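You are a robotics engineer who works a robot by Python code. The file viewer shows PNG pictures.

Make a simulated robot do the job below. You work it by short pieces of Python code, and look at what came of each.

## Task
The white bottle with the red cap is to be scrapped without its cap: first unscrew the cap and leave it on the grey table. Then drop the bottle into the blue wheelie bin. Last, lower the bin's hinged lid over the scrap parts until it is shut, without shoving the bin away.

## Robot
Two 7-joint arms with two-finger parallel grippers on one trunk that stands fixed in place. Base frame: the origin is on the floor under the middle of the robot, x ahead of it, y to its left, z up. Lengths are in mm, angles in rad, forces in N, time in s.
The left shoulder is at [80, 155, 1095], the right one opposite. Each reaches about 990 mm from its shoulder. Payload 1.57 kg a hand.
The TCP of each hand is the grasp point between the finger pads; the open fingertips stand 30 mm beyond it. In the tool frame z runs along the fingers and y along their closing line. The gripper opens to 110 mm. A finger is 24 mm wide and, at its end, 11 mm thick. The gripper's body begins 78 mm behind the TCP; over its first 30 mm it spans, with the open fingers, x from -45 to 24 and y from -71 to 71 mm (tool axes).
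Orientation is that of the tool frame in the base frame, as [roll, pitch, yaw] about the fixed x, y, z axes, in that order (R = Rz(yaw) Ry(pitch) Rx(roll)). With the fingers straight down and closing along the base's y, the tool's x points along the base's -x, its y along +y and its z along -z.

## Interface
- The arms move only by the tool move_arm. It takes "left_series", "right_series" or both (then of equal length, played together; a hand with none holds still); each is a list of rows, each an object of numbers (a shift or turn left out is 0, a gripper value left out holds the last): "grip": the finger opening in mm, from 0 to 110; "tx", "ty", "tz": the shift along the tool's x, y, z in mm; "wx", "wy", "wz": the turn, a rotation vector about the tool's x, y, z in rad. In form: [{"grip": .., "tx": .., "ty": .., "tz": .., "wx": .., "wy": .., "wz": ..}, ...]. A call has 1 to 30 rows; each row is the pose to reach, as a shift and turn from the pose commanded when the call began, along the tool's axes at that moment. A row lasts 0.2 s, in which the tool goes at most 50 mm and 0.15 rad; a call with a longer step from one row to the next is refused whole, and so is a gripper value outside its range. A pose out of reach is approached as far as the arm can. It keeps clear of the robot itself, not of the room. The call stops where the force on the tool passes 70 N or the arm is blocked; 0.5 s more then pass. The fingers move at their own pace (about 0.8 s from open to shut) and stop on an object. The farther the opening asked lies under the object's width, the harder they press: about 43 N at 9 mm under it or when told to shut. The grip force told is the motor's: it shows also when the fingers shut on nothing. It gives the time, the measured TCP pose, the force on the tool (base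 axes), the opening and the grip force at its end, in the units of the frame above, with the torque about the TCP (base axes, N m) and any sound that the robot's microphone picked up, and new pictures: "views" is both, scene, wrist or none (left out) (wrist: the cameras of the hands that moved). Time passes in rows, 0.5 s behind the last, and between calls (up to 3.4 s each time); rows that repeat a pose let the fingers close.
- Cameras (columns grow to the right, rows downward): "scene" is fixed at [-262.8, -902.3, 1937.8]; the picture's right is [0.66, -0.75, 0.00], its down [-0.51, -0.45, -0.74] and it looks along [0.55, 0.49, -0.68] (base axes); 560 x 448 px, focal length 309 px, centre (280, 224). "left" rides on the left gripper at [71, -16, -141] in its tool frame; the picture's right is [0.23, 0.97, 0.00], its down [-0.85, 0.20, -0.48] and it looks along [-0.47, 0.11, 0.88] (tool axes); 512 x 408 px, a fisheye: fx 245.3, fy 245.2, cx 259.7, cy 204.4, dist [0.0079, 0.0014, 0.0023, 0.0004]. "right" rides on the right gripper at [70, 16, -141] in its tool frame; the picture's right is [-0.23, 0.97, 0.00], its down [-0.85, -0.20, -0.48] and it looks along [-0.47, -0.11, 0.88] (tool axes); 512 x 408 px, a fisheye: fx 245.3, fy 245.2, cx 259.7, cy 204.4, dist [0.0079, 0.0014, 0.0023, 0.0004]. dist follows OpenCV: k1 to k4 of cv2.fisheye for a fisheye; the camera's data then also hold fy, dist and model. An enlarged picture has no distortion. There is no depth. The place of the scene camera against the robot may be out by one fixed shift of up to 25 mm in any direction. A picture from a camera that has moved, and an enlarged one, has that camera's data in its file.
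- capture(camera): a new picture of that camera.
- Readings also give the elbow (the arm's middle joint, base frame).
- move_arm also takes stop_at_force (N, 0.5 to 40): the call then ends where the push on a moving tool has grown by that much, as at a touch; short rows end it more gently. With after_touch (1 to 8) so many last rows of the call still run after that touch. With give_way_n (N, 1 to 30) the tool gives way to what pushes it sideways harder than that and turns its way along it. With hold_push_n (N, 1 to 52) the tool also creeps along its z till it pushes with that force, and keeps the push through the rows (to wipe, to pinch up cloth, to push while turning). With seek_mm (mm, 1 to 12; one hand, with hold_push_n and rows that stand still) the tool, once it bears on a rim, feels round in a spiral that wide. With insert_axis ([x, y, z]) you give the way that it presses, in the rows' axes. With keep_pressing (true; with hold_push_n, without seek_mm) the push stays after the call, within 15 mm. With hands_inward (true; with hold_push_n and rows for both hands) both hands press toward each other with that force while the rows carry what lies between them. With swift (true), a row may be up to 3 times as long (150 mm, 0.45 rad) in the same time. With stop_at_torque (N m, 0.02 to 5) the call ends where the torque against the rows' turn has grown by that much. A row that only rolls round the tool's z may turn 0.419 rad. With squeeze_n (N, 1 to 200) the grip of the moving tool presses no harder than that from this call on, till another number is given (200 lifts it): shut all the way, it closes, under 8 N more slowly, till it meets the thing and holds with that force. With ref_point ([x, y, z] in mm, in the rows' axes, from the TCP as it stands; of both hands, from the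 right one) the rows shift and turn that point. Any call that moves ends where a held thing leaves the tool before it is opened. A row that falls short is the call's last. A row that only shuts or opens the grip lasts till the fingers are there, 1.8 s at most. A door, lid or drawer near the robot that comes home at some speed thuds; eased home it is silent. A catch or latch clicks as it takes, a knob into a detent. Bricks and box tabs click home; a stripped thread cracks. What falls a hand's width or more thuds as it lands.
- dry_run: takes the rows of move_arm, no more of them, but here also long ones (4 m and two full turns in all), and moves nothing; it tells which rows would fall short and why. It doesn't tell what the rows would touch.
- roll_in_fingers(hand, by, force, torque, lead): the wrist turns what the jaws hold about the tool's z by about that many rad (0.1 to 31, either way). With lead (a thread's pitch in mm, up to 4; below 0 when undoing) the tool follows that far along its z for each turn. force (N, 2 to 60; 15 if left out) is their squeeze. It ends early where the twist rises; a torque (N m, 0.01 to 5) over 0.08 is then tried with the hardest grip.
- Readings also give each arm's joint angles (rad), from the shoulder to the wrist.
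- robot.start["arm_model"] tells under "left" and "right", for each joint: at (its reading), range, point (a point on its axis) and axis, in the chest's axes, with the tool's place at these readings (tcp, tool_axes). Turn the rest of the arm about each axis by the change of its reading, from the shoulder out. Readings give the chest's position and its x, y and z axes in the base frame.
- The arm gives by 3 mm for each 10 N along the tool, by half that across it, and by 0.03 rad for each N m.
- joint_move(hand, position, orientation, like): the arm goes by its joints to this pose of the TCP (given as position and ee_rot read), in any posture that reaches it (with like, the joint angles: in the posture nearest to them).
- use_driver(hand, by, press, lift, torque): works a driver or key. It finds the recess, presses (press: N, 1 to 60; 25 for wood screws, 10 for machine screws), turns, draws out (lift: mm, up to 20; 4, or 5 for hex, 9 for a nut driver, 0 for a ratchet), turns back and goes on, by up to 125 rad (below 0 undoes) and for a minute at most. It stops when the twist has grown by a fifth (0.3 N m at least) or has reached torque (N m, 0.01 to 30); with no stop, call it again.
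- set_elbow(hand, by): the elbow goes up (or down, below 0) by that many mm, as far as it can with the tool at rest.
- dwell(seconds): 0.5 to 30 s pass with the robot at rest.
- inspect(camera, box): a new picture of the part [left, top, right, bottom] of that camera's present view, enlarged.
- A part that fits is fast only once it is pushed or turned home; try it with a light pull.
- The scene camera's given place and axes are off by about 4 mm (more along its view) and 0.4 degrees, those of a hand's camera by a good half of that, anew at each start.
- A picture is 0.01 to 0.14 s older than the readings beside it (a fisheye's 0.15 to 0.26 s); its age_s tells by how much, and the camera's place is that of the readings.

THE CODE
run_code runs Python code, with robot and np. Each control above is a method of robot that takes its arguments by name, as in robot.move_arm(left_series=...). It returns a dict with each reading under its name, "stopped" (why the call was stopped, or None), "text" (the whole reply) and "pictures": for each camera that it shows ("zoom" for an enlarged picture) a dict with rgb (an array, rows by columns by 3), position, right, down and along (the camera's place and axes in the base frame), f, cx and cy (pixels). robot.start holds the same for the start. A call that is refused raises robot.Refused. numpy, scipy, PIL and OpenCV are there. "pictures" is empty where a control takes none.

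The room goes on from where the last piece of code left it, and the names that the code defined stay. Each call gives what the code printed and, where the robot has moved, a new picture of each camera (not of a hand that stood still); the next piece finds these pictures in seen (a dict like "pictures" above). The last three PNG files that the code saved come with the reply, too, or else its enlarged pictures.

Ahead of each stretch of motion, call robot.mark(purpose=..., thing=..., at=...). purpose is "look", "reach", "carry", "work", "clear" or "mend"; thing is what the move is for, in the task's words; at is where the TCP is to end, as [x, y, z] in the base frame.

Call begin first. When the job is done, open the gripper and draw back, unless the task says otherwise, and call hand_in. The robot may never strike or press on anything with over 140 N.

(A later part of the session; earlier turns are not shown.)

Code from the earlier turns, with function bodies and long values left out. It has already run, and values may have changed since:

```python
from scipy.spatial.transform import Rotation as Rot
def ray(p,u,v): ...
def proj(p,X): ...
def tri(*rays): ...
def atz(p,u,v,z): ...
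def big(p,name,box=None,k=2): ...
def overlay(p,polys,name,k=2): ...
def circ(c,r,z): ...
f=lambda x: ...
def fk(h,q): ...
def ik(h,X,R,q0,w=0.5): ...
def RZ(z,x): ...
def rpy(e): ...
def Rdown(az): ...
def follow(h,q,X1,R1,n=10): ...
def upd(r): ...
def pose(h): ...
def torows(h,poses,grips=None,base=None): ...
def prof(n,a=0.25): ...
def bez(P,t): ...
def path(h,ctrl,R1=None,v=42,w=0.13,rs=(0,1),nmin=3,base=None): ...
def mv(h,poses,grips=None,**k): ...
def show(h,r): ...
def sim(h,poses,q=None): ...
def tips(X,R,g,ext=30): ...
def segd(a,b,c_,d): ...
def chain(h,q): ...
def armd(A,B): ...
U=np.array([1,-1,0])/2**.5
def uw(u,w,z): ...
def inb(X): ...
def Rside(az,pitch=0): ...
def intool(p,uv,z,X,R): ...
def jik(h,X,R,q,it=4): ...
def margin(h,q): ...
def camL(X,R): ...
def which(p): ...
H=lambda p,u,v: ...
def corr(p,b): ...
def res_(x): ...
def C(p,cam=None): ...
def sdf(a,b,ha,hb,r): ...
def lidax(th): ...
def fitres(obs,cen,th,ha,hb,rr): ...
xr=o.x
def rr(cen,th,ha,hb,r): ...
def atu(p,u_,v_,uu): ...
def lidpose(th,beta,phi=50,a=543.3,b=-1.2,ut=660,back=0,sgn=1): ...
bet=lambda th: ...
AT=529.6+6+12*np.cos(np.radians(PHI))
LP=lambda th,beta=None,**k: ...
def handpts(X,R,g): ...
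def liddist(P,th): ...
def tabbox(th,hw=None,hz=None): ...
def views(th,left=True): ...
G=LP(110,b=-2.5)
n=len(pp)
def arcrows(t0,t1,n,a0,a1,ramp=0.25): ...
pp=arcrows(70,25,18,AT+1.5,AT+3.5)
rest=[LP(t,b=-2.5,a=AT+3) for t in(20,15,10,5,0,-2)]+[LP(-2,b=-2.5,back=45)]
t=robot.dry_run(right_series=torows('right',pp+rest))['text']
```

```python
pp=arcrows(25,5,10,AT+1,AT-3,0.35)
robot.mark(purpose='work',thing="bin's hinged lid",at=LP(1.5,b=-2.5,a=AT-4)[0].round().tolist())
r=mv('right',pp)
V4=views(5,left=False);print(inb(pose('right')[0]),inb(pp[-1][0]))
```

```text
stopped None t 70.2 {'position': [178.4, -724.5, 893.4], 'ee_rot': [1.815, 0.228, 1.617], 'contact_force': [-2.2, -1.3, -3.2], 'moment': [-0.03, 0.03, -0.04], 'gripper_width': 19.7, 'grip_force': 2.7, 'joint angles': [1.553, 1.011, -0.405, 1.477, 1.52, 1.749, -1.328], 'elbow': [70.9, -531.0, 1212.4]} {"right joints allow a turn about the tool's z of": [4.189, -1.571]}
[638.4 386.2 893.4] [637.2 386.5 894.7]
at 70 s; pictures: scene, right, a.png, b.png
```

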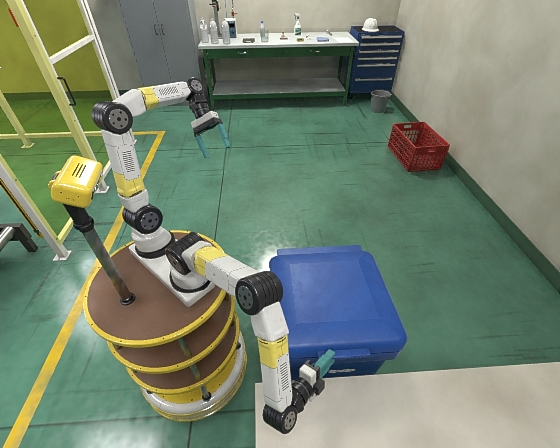

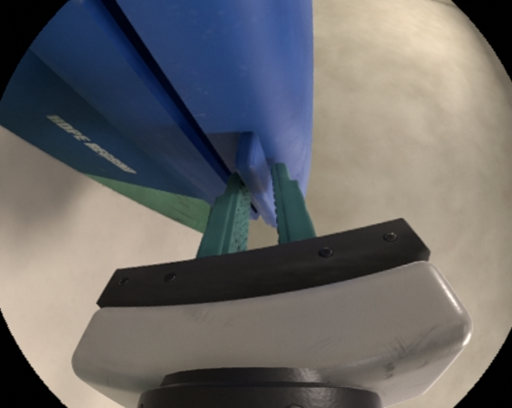

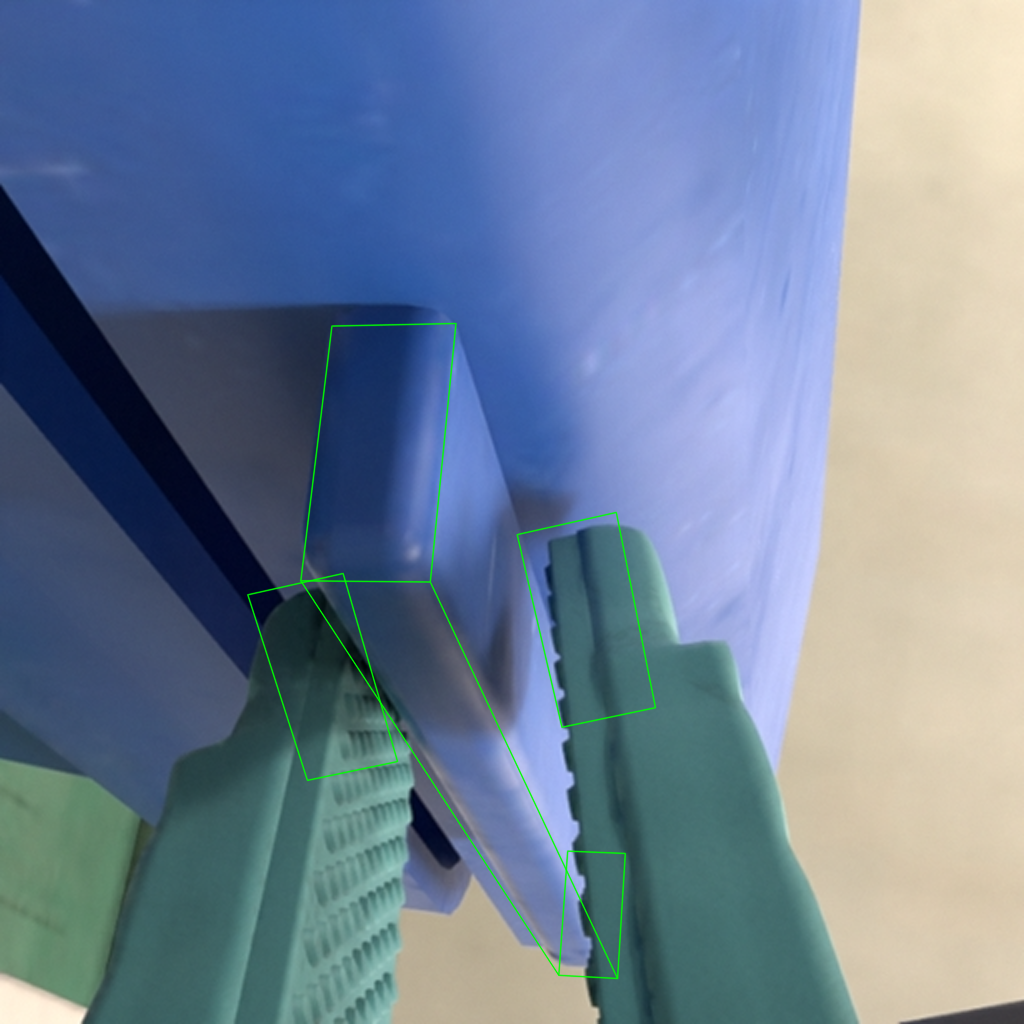

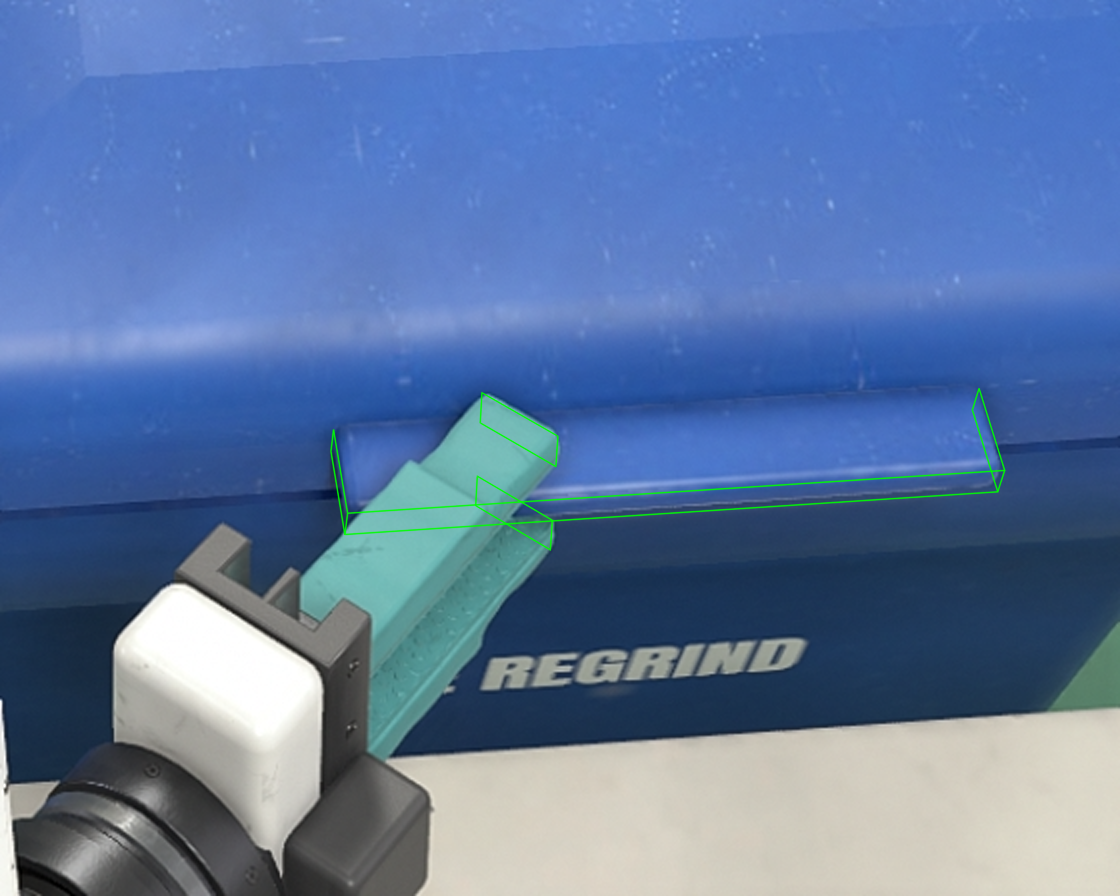

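```python
pp=[LP(t,b=-2.5,a=AT-3-(5-t)*0.15) for t in np.linspace(5,-1,14)[1:]]
r=mv('right',pp,stop_at_force=7)
V5=views(1.5,left=False);print(inb(pose('right')[0]))
```

```text
stopped stopped in row 13 (right hand): the force on the tool changed by as much as was asked; the commanded pose now lies on the row's line, as far along as the tool got t 73.3 {'position': [175.4, -724.7, 849.5], 'ee_rot': [1.752, 0.178, 1.606], 'contact_force': [-1.5, -0.8, 0.9], 'moment': [0.02, -0.08, -0.01], 'gripper_width': 19.5, 'grip_force': 0.6, 'joint angles': [1.632, 1.129, -0.293, 1.372, 1.496, 1.74, -1.3], 'elbow': [47.3, -542.6, 1169.7]} {"right joints allow a turn about the tool's z of": [4.189, -1.745], 'stopped in row 13 (right hand)': "the force on the tool changed by as much as was asked; the commanded pose now lies on the row's line, as far along as the tool got"}
[636.5 388.4 849.5]
at 73 s; pictures: scene, right, a.png, b.png
```

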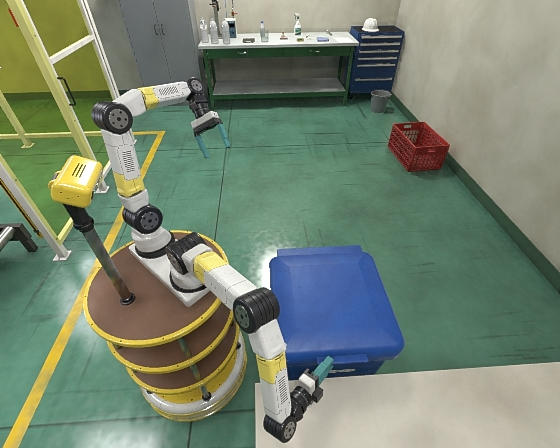

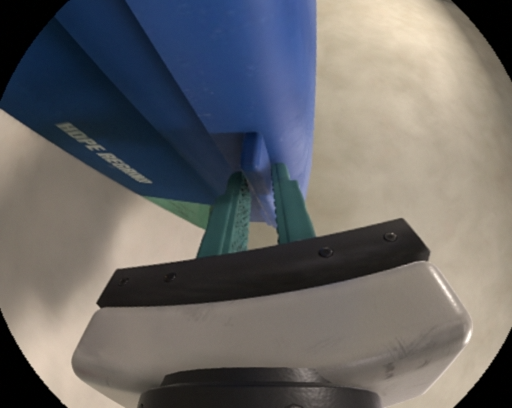

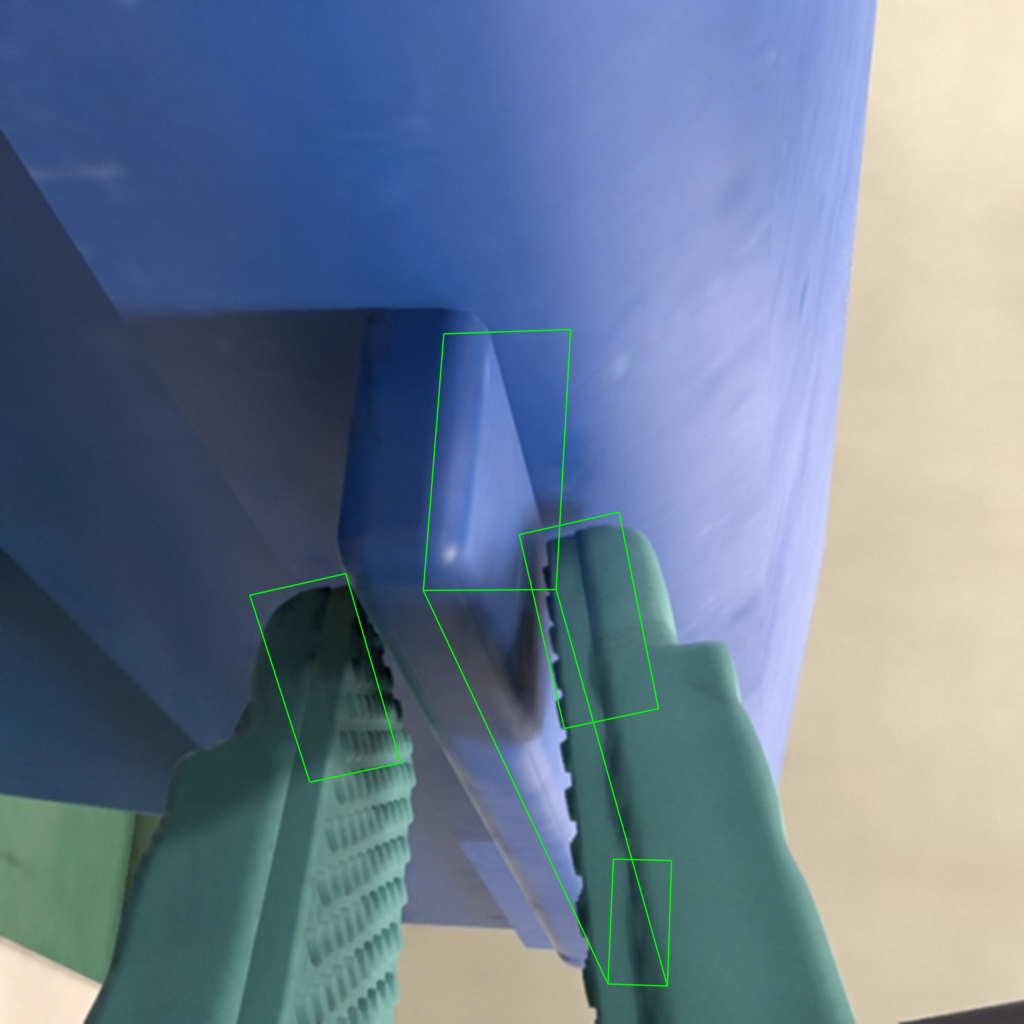

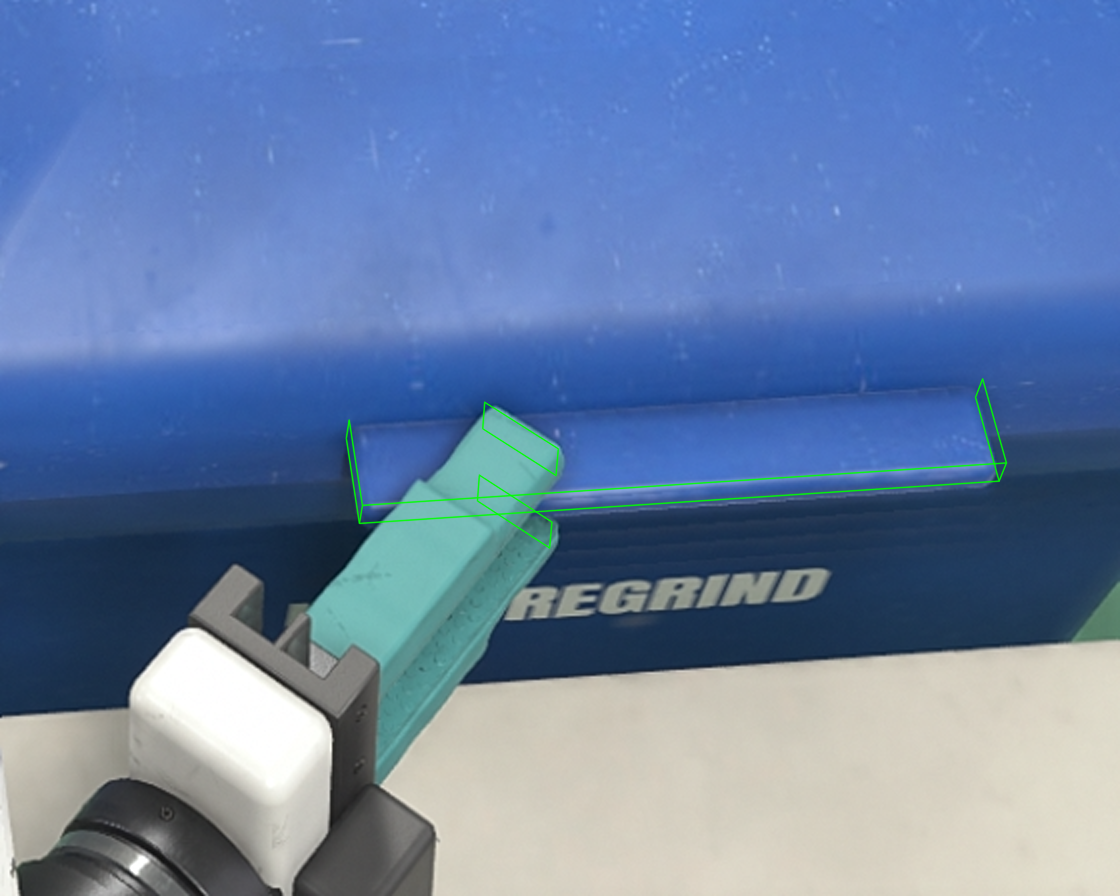

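```python
X,R=pose('right')
back=[(X-R[:,2]*d,R) for d in(0,0,12,32,55)]
END=uw(560,450,1010);RE=Rot.from_rotvec(U*0.0).as_matrix()@lidpose(0,40,phi=50)[1]
pp=back+path('right',[X-R[:,2]*90+[0,0,10],END],RE,v=32,base=back[-1])[1:]
print([tuple(map(float,liddist(handpts(a,b,45),0.8))) for a,b in pp],min(handpts(a,b,45)[:,2].min() for a,b in pp))
t=robot.dry_run(right_series=torows('right',pp))['text'];print(t)
if 'every row' in t:
    robot.mark(purpose='clear',thing="bin's hinged lid",at=END.round().tolist())
    r=mv('right',pp[1:],[45]*(len(pp)-1))
    f1=robot.inspect(camera='scene',box=[240,230,420,390])['pictures']['zoom']
    f2=robot.inspect(camera='left',box=[130,10,320,215])['pictures']['zoom']
    overlay(C(f1,'scene'),[rr(uw(*xr[:3]),0,*xr[3:])],'a.png');overlay(C(f2,'left'),[rr(uw(*xr[:3]),0,*xr[3:])],'b.png')
```

```text
[(0.0, 9.2), (0.0, 9.2), (3.4, 11.0), (17.8, 14.3), (34.4, 21.5), (55.2, 44.2), (71.9, 60.4), (84.3, 79.1), (101.1, 101.2), (119.2, 124.0), (128.0, 134.4)] 790.3509879940689
every row is in reach
stopped None t 76.6 {'position': [80.4, -714.1, 1012.4], 'ee_rot': [2.14, 0.42, 1.784], 'contact_force': [0.0, -0.6, 0.8], 'moment': [0.05, -0.02, 0.0], 'gripper_width': 45.6, 'grip_force': 0.1, 'joint angles': [1.677, 0.684, -0.414, 1.522, 1.208, 1.651, -1.393], 'elbow': [31.6, -466.5, 1327.7]} {"right joints allow a turn about the tool's z of": [4.363, -1.571]}
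at 77 s; pictures: scene, right, a.png, b.png
```

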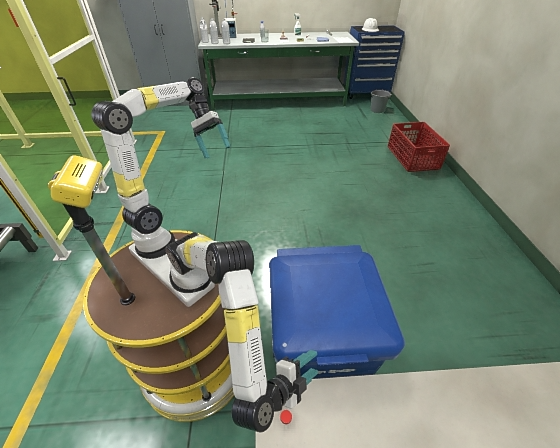

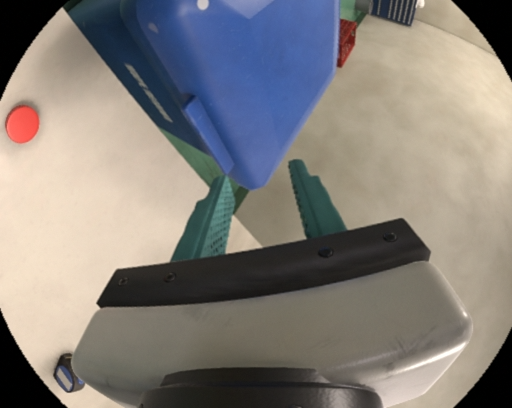

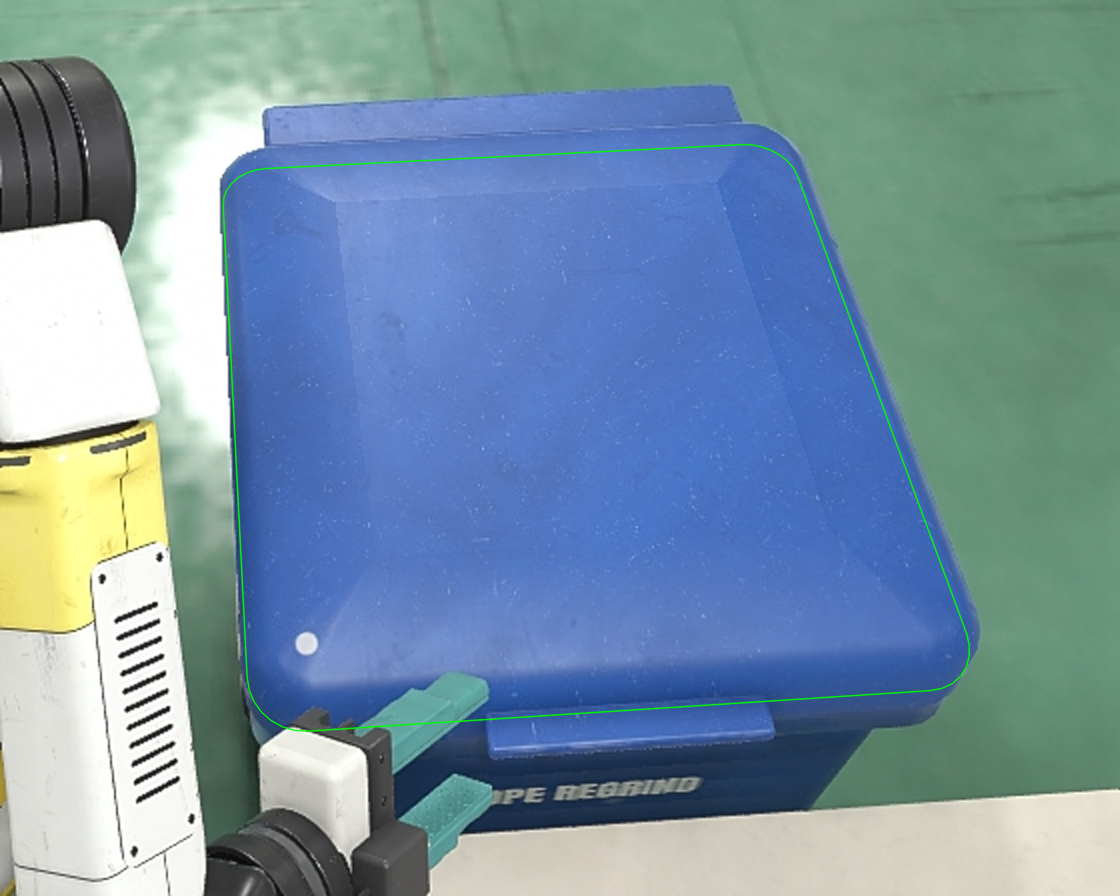

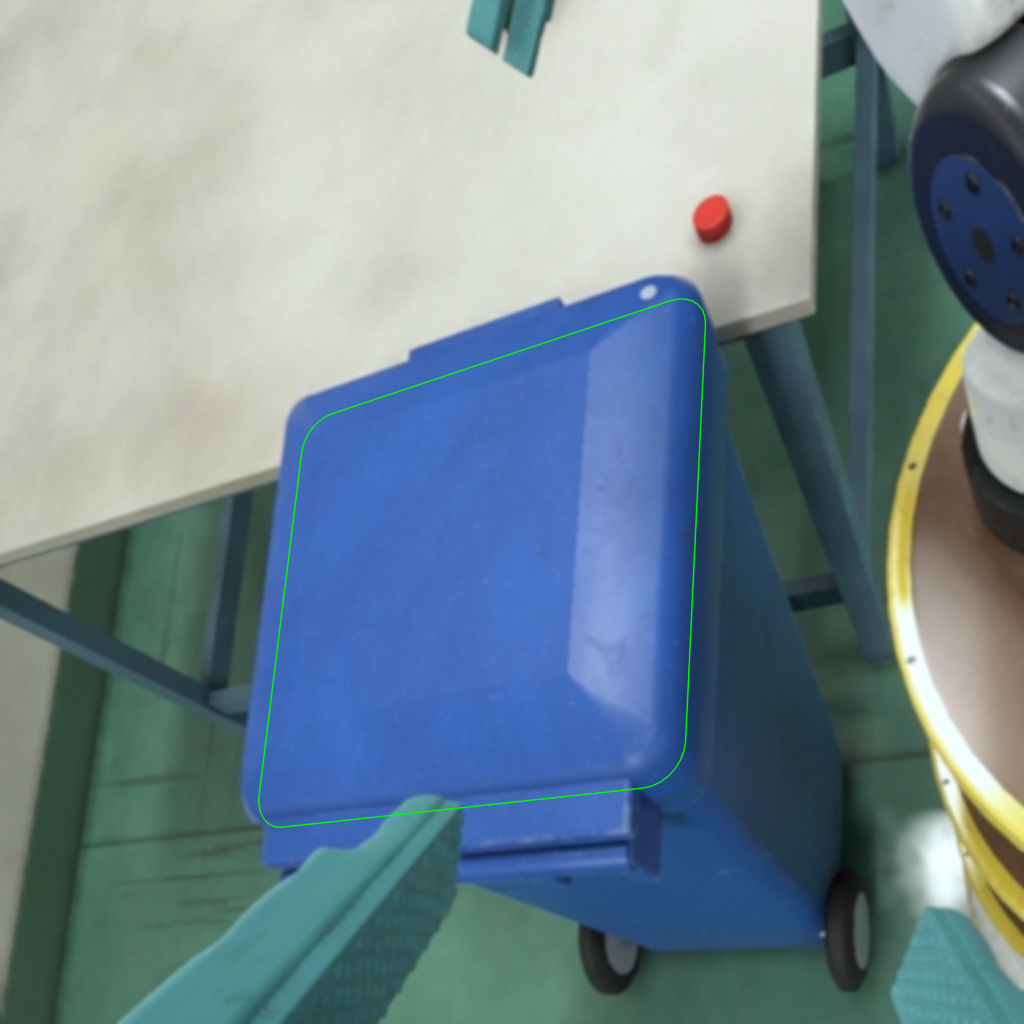

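Request:
hand_in()

```text
Handed in.
```

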